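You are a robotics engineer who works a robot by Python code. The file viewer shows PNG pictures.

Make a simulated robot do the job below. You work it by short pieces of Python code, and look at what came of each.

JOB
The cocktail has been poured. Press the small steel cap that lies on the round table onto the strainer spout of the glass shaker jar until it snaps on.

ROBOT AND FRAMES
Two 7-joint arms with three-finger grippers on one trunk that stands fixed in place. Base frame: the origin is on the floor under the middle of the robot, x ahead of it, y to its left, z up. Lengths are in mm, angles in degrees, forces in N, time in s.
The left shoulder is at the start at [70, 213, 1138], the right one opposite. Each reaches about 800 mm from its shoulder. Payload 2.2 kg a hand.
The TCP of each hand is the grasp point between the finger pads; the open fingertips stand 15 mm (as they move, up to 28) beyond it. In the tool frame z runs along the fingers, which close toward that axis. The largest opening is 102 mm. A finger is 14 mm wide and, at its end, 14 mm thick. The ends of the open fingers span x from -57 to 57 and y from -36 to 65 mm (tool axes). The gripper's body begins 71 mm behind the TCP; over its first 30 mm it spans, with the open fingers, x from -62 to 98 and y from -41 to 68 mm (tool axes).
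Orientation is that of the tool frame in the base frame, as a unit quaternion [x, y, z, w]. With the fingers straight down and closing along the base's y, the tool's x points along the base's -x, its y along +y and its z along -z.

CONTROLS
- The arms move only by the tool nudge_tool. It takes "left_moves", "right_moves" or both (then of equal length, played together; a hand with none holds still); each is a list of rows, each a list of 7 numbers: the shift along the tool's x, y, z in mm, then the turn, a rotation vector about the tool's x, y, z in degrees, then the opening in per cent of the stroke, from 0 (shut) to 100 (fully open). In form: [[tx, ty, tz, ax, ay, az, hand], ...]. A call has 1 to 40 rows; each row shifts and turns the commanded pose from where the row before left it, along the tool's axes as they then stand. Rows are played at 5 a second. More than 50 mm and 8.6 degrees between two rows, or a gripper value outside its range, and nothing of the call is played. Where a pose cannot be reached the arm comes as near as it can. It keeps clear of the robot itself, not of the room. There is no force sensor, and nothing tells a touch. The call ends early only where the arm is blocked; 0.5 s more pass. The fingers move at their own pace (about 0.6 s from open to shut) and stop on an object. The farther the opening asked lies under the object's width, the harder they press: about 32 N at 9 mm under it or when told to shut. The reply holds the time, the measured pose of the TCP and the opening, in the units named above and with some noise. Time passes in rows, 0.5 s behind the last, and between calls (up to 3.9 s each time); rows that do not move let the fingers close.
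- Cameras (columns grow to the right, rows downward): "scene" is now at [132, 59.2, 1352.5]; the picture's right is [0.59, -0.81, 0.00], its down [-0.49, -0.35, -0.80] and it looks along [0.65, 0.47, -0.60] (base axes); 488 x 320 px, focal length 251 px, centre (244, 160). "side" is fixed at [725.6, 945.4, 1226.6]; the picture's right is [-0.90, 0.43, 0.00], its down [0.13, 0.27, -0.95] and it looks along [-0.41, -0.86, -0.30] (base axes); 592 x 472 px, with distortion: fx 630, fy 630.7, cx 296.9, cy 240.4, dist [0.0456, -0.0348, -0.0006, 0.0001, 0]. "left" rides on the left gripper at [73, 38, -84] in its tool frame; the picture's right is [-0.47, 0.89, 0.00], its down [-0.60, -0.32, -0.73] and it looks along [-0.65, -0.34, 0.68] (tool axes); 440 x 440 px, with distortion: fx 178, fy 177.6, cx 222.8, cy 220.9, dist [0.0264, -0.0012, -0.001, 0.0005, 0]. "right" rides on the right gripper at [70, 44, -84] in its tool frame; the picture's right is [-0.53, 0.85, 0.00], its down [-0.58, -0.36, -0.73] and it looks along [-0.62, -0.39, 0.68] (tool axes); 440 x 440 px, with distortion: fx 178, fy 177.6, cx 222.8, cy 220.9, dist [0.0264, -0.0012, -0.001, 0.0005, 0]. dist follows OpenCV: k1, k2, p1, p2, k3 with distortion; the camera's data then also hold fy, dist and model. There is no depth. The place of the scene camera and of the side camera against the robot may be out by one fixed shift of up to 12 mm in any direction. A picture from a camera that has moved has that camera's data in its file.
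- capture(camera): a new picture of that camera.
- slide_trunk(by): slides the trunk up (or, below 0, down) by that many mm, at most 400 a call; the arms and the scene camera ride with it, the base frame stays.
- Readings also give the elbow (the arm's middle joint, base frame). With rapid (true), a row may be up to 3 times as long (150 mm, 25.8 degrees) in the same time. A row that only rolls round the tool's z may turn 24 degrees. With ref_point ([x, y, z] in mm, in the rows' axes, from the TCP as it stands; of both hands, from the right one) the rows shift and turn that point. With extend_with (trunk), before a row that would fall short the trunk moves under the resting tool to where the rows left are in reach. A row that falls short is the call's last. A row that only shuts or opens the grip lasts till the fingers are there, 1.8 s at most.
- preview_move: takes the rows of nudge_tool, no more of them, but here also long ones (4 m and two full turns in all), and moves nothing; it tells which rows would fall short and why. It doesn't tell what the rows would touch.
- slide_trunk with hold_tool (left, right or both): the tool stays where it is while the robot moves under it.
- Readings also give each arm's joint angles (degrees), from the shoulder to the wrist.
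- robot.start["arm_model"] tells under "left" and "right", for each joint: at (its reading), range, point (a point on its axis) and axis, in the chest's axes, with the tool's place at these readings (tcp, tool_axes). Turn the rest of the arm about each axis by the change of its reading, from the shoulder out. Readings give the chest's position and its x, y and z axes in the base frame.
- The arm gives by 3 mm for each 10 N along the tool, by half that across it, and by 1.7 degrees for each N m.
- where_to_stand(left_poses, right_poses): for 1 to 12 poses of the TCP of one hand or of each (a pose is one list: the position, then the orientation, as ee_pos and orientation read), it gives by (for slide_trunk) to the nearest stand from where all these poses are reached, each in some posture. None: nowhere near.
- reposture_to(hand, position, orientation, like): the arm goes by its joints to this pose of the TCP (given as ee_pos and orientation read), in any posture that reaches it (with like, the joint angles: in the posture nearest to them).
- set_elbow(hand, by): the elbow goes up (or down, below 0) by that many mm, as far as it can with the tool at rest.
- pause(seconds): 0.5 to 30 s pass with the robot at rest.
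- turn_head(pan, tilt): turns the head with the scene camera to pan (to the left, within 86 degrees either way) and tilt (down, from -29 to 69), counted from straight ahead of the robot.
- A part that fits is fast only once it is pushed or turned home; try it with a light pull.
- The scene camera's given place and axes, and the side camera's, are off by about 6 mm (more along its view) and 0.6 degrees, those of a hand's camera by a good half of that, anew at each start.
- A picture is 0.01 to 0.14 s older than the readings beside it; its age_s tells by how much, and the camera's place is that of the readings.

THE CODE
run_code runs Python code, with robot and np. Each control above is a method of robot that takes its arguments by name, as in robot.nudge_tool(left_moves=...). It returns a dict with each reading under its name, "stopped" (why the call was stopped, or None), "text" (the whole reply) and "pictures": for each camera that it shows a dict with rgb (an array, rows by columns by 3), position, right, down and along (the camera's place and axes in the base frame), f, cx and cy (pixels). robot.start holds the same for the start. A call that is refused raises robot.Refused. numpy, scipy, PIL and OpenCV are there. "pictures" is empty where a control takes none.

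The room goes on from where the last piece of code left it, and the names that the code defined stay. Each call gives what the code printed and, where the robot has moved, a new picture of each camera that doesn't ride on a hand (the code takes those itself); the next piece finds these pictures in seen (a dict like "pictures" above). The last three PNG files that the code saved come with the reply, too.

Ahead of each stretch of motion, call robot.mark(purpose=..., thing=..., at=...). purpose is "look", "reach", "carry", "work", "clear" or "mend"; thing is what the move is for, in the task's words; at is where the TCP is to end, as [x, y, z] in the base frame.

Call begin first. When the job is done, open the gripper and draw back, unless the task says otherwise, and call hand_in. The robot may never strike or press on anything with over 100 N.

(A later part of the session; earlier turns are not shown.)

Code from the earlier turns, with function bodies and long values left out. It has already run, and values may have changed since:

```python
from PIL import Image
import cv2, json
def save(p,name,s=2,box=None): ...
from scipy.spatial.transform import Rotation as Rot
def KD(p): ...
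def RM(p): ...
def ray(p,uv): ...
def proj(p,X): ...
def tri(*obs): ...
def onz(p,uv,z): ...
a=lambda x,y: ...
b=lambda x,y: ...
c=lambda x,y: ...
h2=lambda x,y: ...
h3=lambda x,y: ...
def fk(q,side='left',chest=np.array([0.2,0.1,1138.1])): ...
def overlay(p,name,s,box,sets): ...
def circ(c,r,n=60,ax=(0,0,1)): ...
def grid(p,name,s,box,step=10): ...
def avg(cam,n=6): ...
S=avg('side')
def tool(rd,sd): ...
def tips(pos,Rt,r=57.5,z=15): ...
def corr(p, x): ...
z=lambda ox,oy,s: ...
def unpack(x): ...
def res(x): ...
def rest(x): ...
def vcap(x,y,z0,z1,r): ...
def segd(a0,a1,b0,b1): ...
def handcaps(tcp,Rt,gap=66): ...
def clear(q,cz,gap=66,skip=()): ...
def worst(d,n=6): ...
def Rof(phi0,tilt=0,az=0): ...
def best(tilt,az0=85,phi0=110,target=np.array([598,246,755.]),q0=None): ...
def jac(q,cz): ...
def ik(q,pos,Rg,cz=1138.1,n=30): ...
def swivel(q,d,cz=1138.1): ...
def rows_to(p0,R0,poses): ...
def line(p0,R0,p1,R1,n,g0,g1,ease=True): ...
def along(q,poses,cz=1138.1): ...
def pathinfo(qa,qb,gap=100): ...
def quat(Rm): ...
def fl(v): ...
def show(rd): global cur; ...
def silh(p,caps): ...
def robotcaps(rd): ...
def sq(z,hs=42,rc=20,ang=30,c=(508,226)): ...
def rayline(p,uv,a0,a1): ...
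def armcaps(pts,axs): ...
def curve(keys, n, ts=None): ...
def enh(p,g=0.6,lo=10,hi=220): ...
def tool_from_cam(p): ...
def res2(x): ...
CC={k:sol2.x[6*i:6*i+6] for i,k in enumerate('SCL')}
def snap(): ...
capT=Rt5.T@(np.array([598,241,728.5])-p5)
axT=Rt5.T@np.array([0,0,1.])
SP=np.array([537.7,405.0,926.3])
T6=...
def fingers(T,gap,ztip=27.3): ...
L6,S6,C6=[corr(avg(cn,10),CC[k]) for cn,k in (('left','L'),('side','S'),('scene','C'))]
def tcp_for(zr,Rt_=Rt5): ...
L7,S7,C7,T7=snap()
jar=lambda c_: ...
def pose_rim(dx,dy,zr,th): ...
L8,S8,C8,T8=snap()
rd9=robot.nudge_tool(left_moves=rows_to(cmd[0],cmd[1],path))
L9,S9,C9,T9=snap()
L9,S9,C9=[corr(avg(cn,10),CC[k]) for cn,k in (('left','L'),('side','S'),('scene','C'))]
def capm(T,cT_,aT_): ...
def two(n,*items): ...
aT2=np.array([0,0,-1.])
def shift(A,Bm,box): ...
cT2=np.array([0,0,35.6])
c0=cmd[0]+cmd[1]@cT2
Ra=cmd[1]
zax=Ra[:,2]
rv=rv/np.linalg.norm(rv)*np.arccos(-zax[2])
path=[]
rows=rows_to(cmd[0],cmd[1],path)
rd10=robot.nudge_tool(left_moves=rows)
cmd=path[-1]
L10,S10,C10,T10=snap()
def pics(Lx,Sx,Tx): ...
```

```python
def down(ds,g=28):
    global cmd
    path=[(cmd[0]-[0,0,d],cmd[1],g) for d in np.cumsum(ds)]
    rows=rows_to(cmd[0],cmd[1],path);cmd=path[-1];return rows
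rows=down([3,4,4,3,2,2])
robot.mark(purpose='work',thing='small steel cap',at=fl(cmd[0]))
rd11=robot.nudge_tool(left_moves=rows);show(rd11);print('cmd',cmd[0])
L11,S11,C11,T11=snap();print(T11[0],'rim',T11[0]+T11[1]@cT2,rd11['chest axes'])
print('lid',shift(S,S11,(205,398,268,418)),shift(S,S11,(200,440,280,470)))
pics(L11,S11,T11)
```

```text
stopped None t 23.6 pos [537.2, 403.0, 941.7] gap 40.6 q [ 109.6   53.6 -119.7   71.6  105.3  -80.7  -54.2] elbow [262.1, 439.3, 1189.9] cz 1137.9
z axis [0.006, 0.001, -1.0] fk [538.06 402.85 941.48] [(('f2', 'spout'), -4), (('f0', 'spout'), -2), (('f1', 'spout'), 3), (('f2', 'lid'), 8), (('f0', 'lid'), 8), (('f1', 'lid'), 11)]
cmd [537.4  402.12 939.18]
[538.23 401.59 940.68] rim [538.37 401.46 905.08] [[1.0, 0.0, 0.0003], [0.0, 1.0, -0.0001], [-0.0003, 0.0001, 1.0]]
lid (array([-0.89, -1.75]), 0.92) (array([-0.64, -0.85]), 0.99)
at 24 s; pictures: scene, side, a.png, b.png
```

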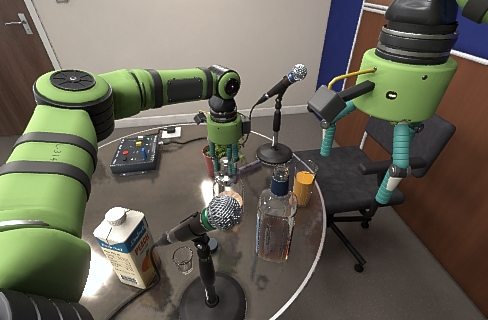

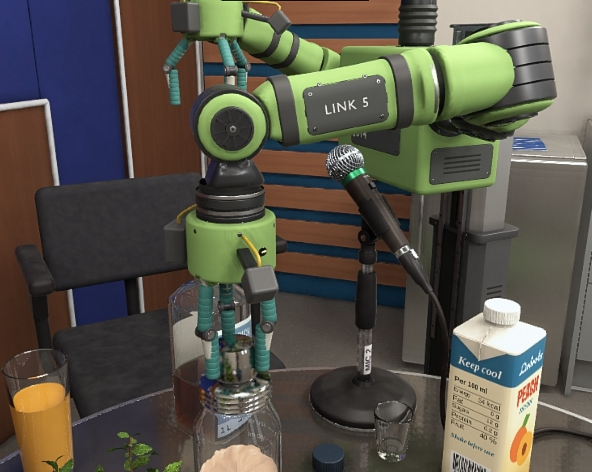

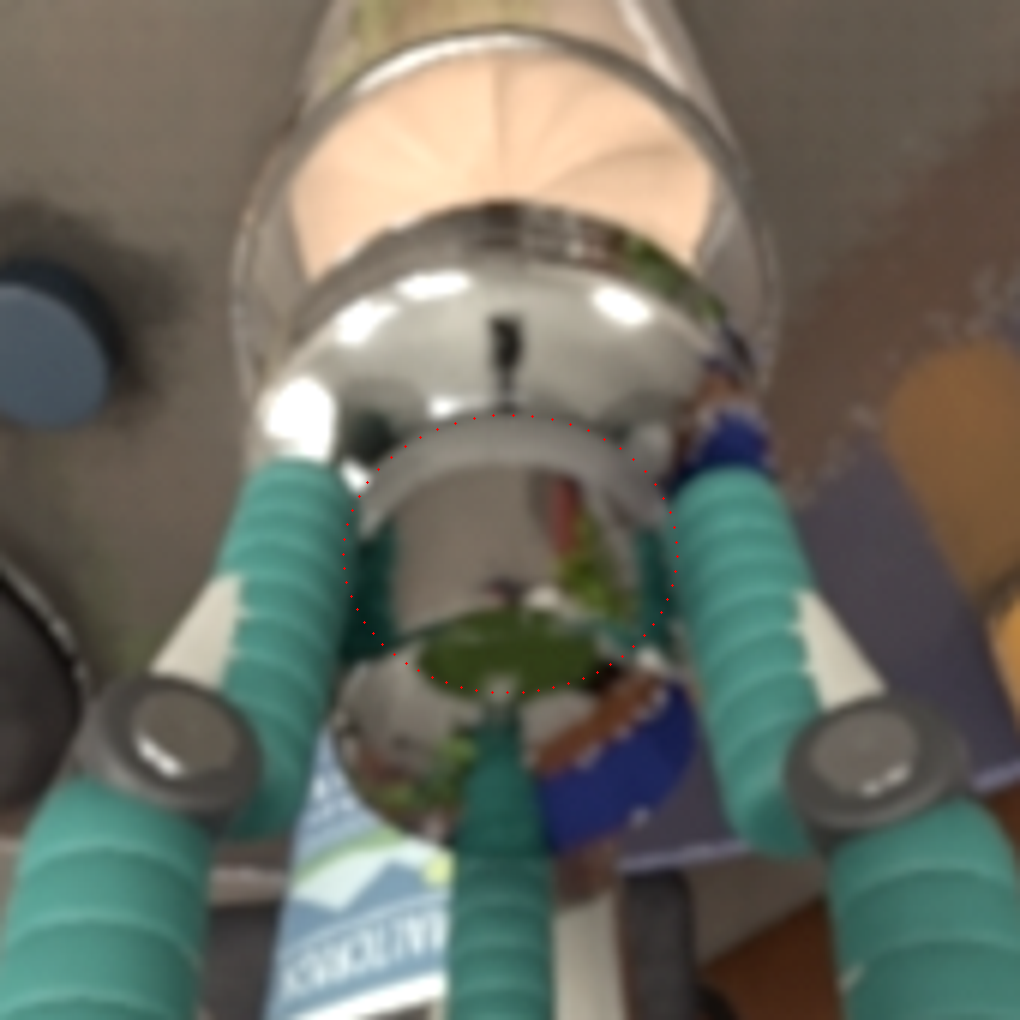

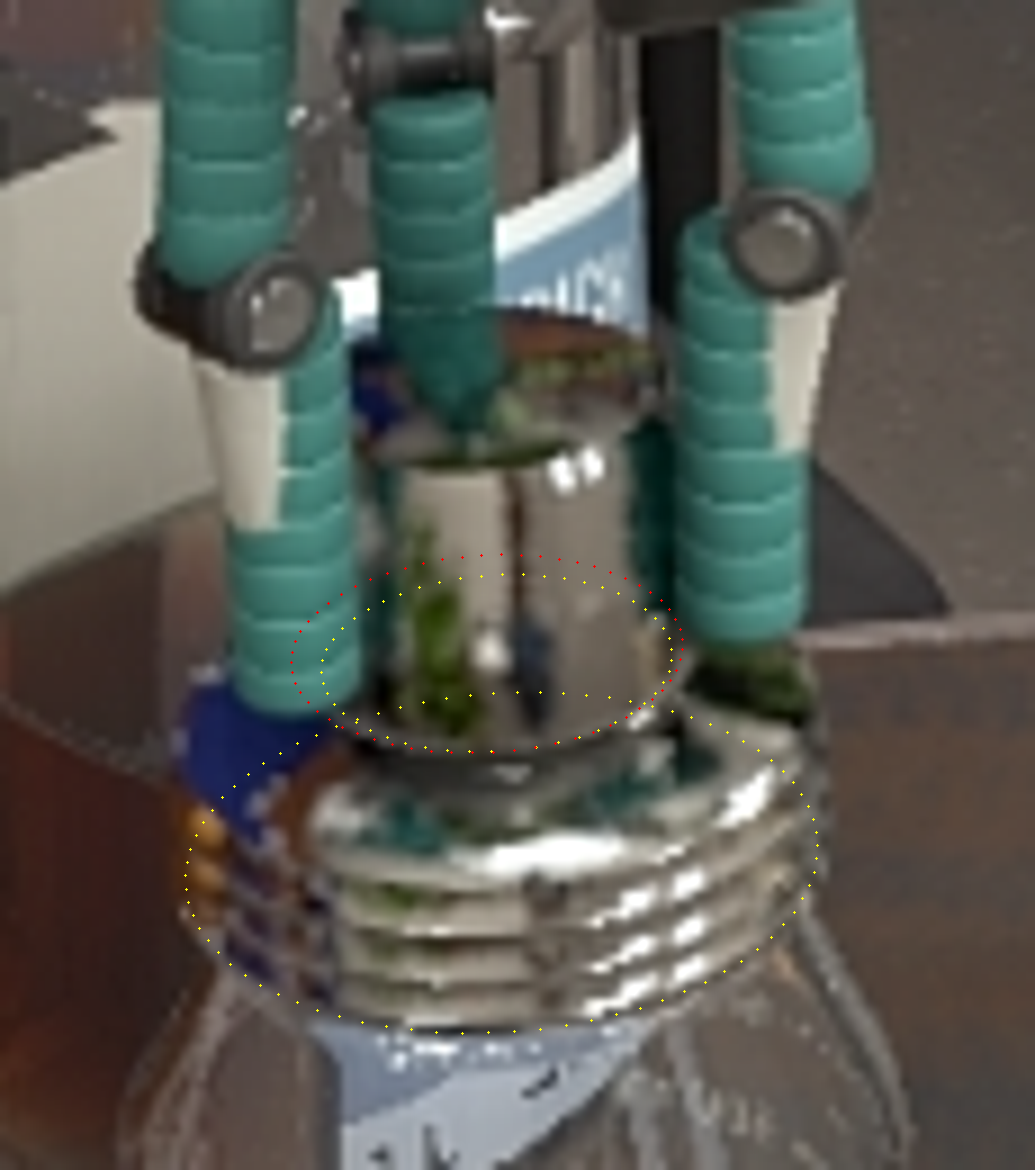

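```python
rows=down([3,3,3,2])
robot.mark(purpose='work',thing='small steel cap',at=fl(cmd[0]))
rd12=robot.nudge_tool(left_moves=rows);show(rd12);print('cmd',cmd[0])
L12,S12,C12,T12=snap();print(T12[0],'rim',T12[0]+T12[1]@cT2,rd12['chest axes'])
print('lid',shift(S,S12,(205,398,268,418)),shift(S,S12,(200,440,280,470)))
for Sa,Sb in ((S10,S11),(S11,S12)):
    pass
print('finger',shift(S11,S12,(255,322,275,360)),'cap top',shift(S11,S12,(232,340,252,358)),'cap in hand',shift(L11,L12,(200,190,250,225)))
two('a.png',(enh(L11,.9,20,220),6,(165,110,285,240),[]),(enh(L12,.9,20,220),6,(165,110,285,240),[]))
two('b.png',(enh(S11,.9,10,220),8,(192,320,282,425),[]),(enh(S12,.9,10,220),8,(192,320,282,425),[]))
```

```text
stopped None t 24.6 pos [536.7, 403.3, 938.7] gap 40.6 q [ 108.8   53.7 -119.3   71.3  105.1  -80.   -54.4] elbow [261.7, 441.3, 1188.4] cz 1138.6
z axis [0.013, -0.002, -1.0] fk [538.24 401.98 937.84] [(('f2', 'spout'), -6), (('f0', 'spout'), -1), (('f1', 'spout'), 1), (('f2', 'lid'), 4), (('f0', 'lid'), 6), (('f1', 'lid'), 8)]
cmd [537.4  402.12 928.18]
[537.5  402.74 937.87] rim [537.98 402.57 902.27] [[1.0, 0.0, 0.0022], [0.0, 1.0, 0.0009], [-0.0022, -0.0009, 1.0]]
lid (array([-1.09, -1.85]), 0.91) (array([-0.67, -0.85]), 0.99)
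finger (array([0.09, 2.72]), 0.98) cap top (array([-0.03,  2.65]), 0.97) cap in hand (array([0.09, 0.09]), 0.95)
at 25 s; pictures: scene, side, a.png, b.png
```

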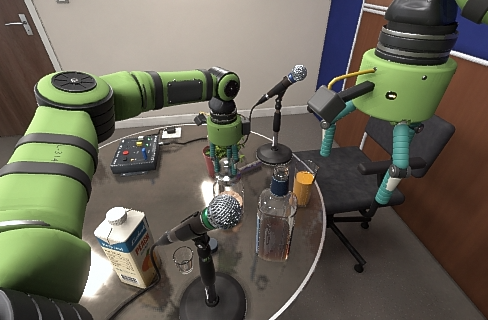

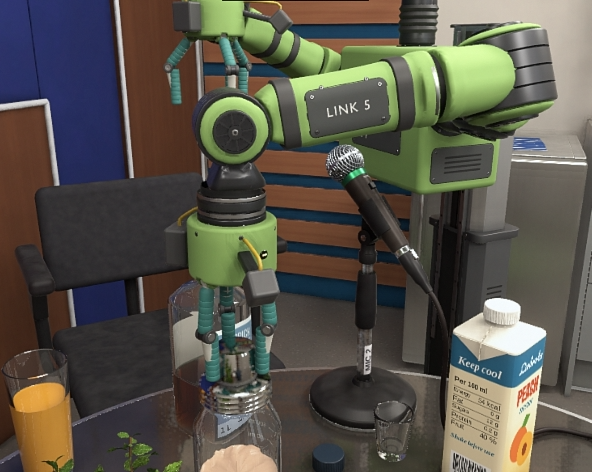

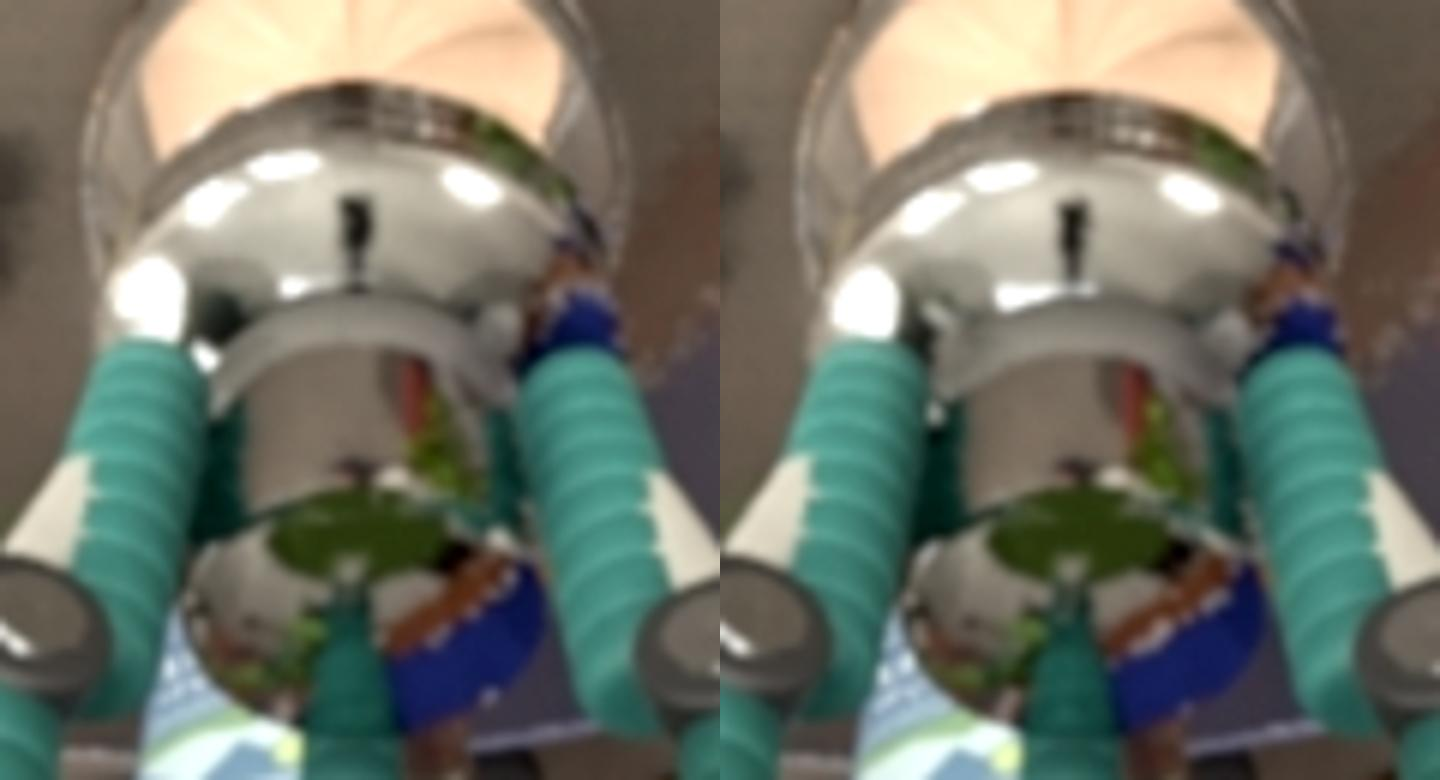

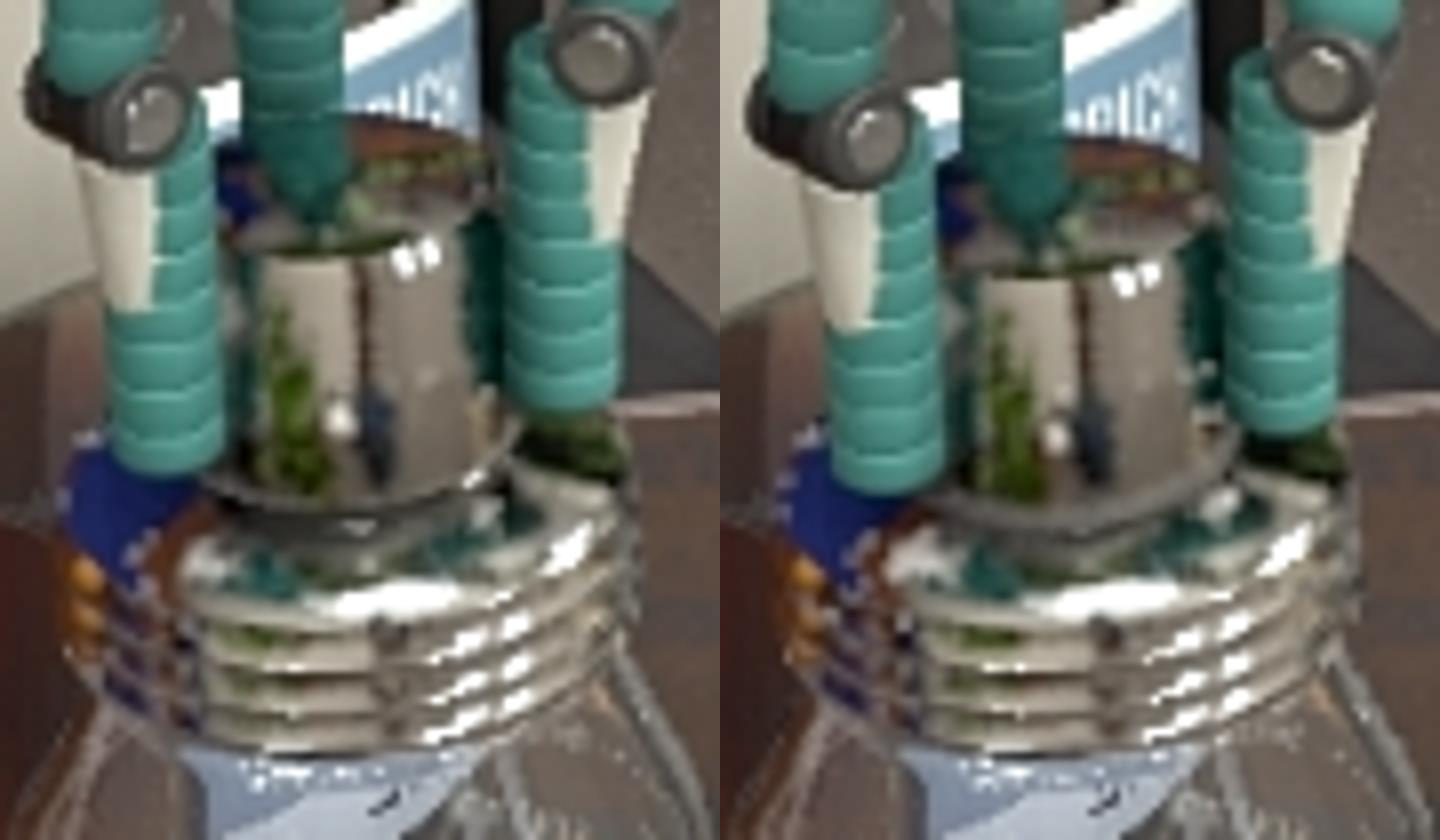

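```python
rows=down([-5,-4.5,-2,-1.8])
robot.mark(purpose='work',thing='small steel cap',at=fl(cmd[0]))
rd13=robot.nudge_tool(left_moves=rows);show(rd13);print('cmd',cmd[0])
L13,S13,C13,T13=snap();print(T13[0],'rim',T13[0]+T13[1]@cT2,rd13['chest axes'])
print('lid',shift(S12,S13,(205,398,268,418)),'liquid',shift(S12,S13,(200,440,280,470)))
print('finger',shift(S12,S13,(255,322,275,360)),'cap top',shift(S12,S13,(232,340,252,358)),'cap in hand',shift(L12,L13,(200,190,250,225)),'lid in hand',shift(L12,L13,(190,115,260,150)))
two('a.png',(enh(L12,.9,20,220),6,(165,110,285,240),[]),(enh(L13,.9,20,220),6,(165,110,285,240),[]))
two('b.png',(enh(S12,.9,10,220),8,(192,320,282,425),[]),(enh(S13,.9,10,220),8,(192,320,282,425),[]))
```

```text
stopped None t 26.0 pos [537.9, 403.6, 939.5] gap 40.6 q [ 109.1   53.8 -119.    71.6  104.9  -80.9  -54.7] elbow [262.2, 443.4, 1188.2] cz 1137.5
z axis [0.003, 0.001, -1.0] fk [537.74 403.2  940.09] [(('f2', 'spout'), -4), (('f0', 'spout'), -3), (('f1', 'spout'), 2), (('f2', 'lid'), 7), (('f0', 'lid'), 7), (('f1', 'lid'), 10)]
cmd [537.4  402.12 941.48]
[538.01 404.57 938.59] rim [538.07 404.52 902.99] [[1.0, 0.0, -0.0007], [0.0, 1.0, -0.0006], [0.0007, 0.0006, 1.0]]
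lid (array([0.83, 0.53]), 0.92) liquid (array([1.63, 0.54]), 0.99)
finger (array([0.26, 0.34]), 0.98) cap top (array([0.47, 0.46]), 0.96) cap in hand (array([-0.03,  0.04]), 0.98) lid in hand (array([0., 0.]), 1.0)
at 26 s; pictures: scene, side, a.png, b.png
```

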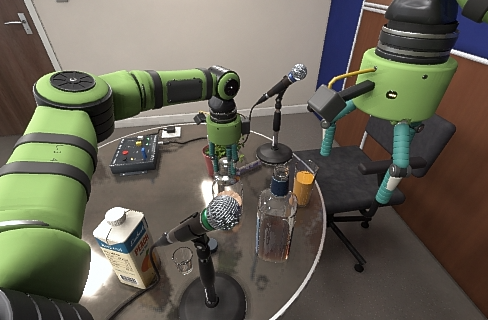

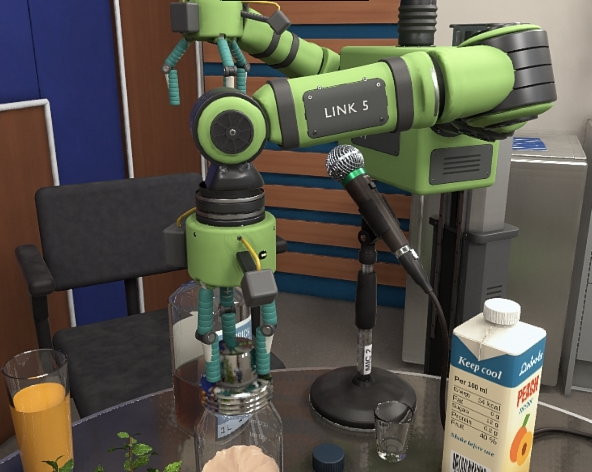

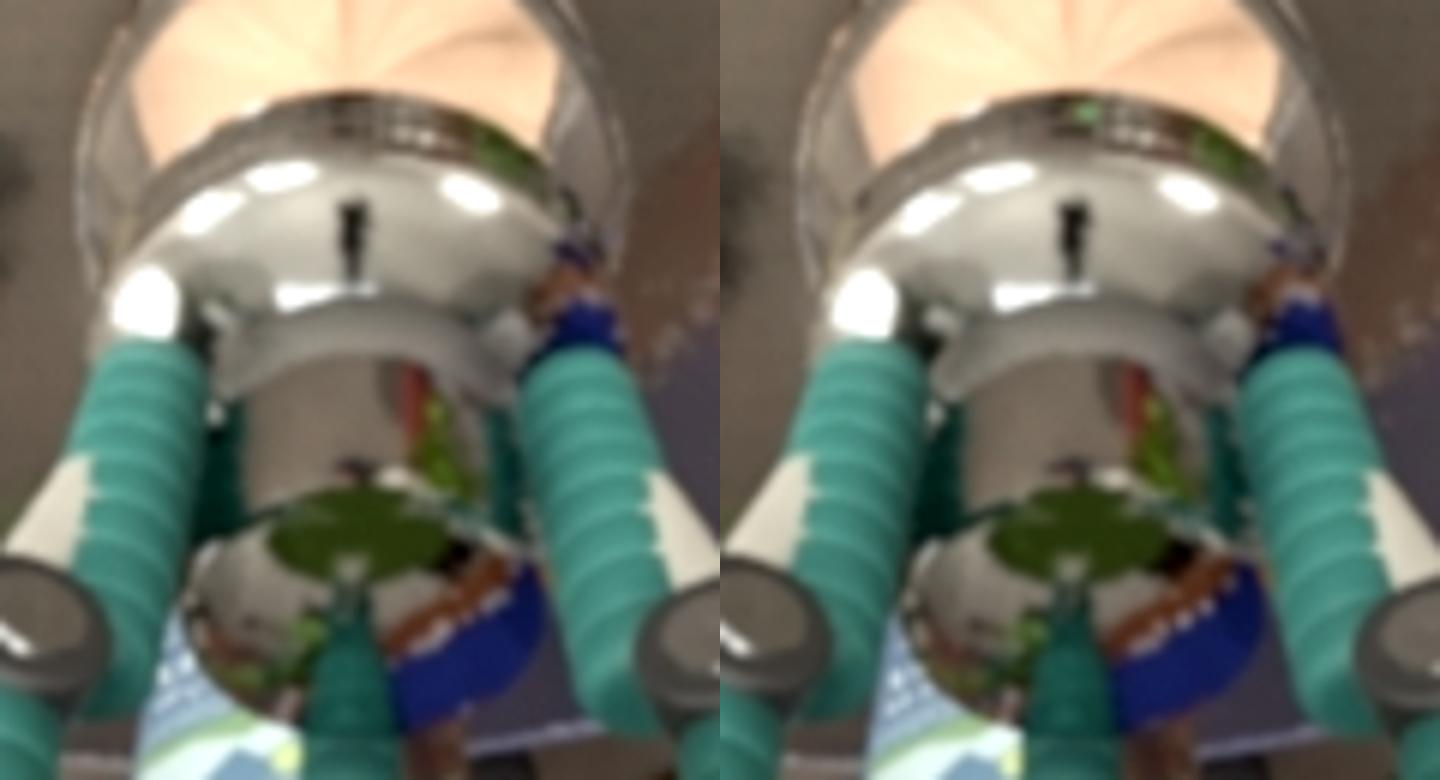

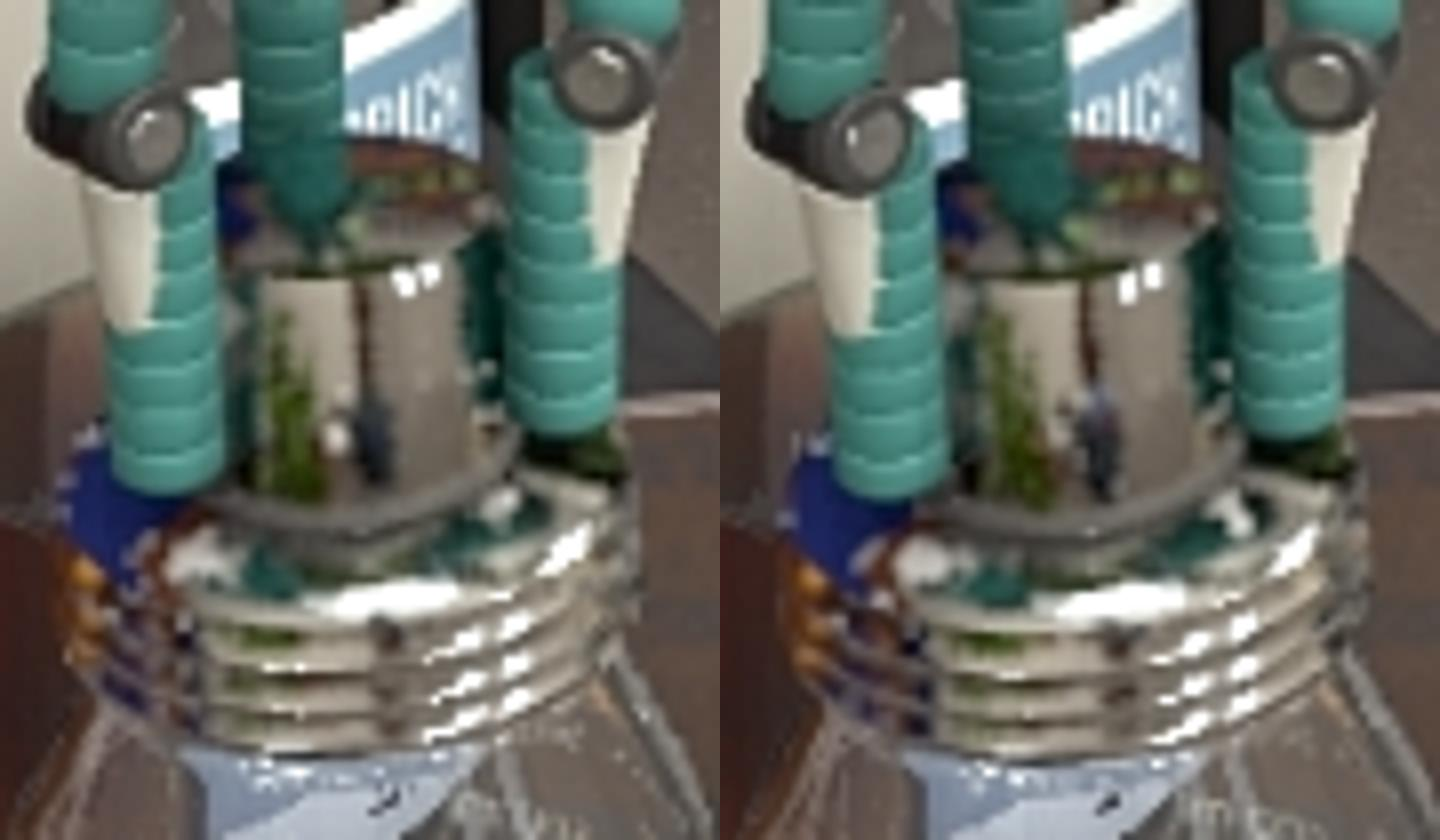

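```python
pa,Ra,_=cmd
end=np.array([505,415,1075.])
path=[(pa-[0,0,2.5],Ra,28),(pa-[0,0,4],Ra,28),(pa-[0,0,4],Ra,48),(pa-[0,0,4],Ra,62),(pa-[0,0,2],Ra,75)]
path+=curve([(pa-[0,0,2],Ra,75),(pa+[-1,0,50],Ra,100),(end,Ra,100)],7)
qs=along(np.array(rd13['left_joint angles']),path,1137.5)
print([worst(clear(q,1137.5,max(41,pp[2]),skip=('spout','lid','jar')),1)[0] for q,pp in zip(qs,path)][::3],[pp[0].round().tolist() for pp in path[5:]])
rows=rows_to(pa,Ra,path);pv=robot.preview_move(left_moves=rows);print(pv['text'])
if 'every row' in pv['text']:
    robot.mark(purpose='clear',thing='small steel cap',at=fl(end))
    rd14=robot.nudge_tool(left_moves=rows);show(rd14);cmd=path[-1]
    L14,S14,C14,T14=snap()
    print('lid',shift(S,S14,(205,398,268,418)),'cap',shift(S13,S14,(236,345,250,380)))
    for nm,box in (('bottle',(190,212,225,280)),('carton',(480,295,525,330)),('mic',(325,145,400,240)),('juice',(0,345,75,440)),('shot',(370,400,415,460))): print(nm,shift(S,S14,box))
    two('a.png',(enh(S,.9,10,220),8,(192,320,282,425),[]),(enh(S14,.9,10,220),8,(192,320,282,425),[]))
    save(L14,'b.png',2.5)
```

```text
[(('f0', 'plant'), 87), (('f0', 'plant'), 78), (('f1', 'bc1'), 82), (('f1', 'neck'), 101)] [[538.0, 402.0, 952.0], [538.0, 402.0, 972.0], [536.0, 402.0, 997.0], [529.0, 405.0, 1022.0], [519.0, 409.0, 1046.0], [511.0, 413.0, 1064.0], [505.0, 415.0, 1075.0]]
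every row is in reach
stopped None t 29.3 pos [505.4, 412.0, 1075.7] gap 99.5 q [ 126.    56.  -117.3   72.9  107.1  -98.8  -54.6] elbow [233.3, 449.2, 1236.3] cz 1135.5
z axis [0.006, 0.006, -1.0] fk [ 505.    412.19 1074.83] [(('f1', 'neck'), 113), (('f0', 'spout'), 117), (('k1', 'neck'), 124), (('f1', 'spout'), 127), (('f2', 'spout'), 138), (('f0', 'lid'), 138)]
lid (array([ 0.7 , -0.61]), 0.94) cap (array([1.45, 0.27]), 0.85)
bottle (array([-0.06,  0.06]), 0.89)
carton (array([-0.02, -0.  ]), 1.0)
mic (array([ 0.13, -0.06]), 0.78)
juice (array([-0.01, -0.  ]), 1.0)
shot (array([-0.02, -0.02]), 1.0)
at 29 s; pictures: scene, side, a.png, b.png
```

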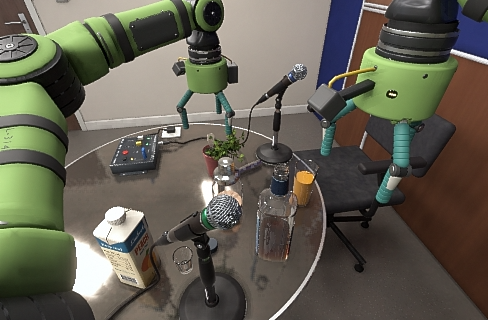

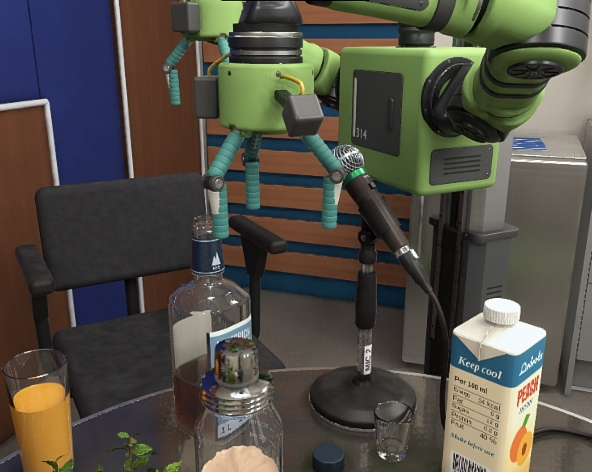

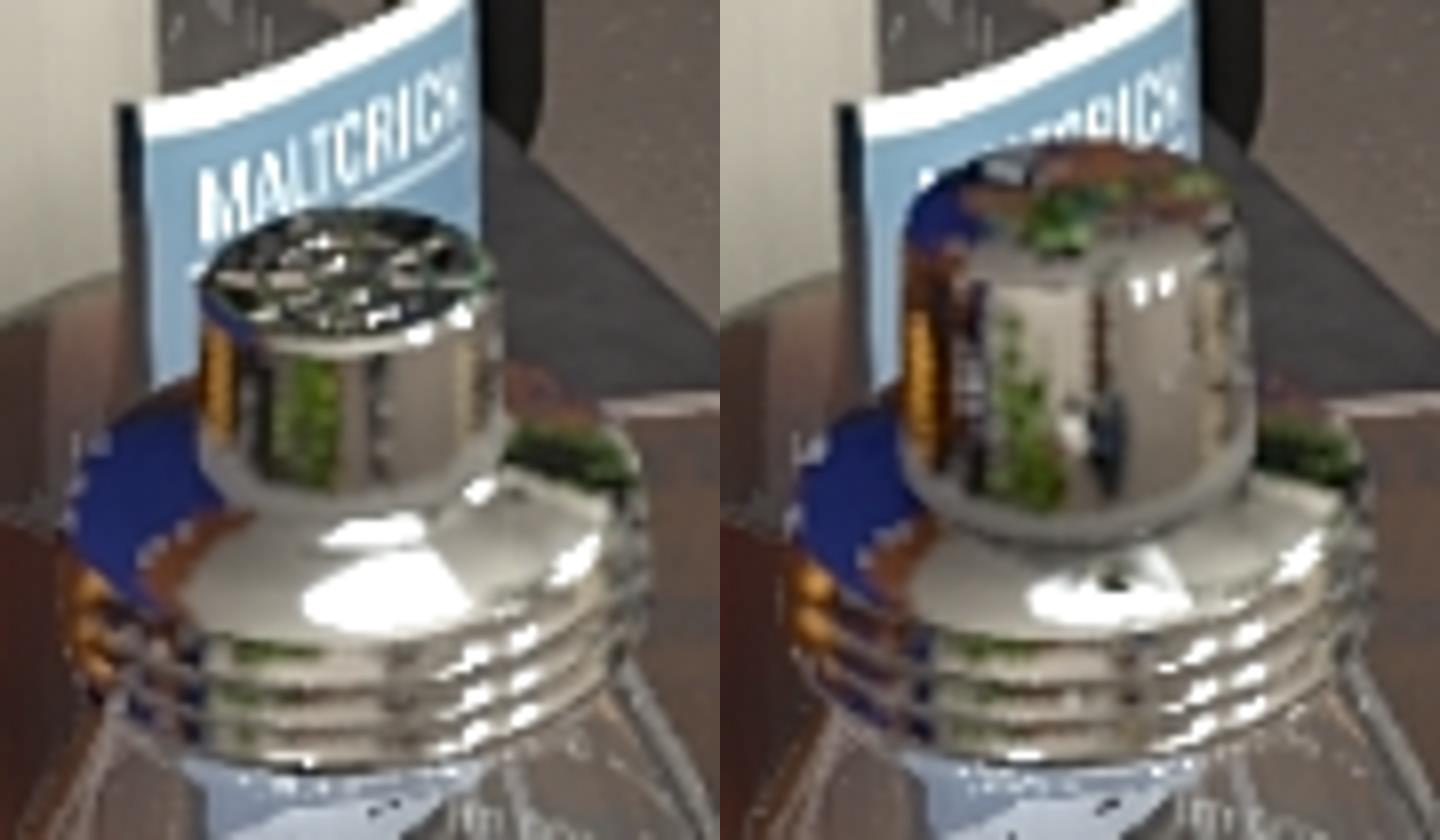

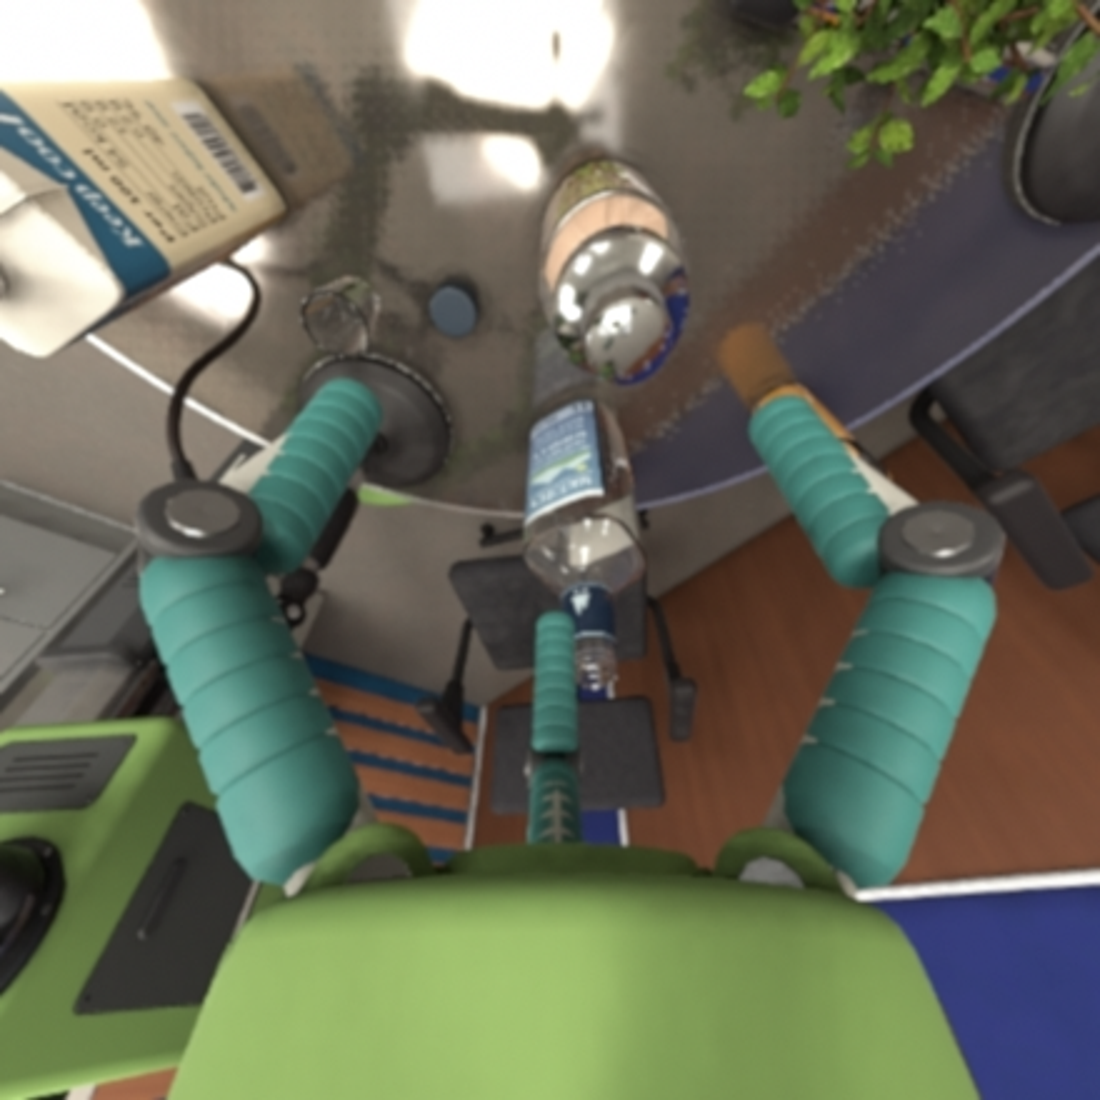

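Request:
hand_in()

```text
Handed in.
```

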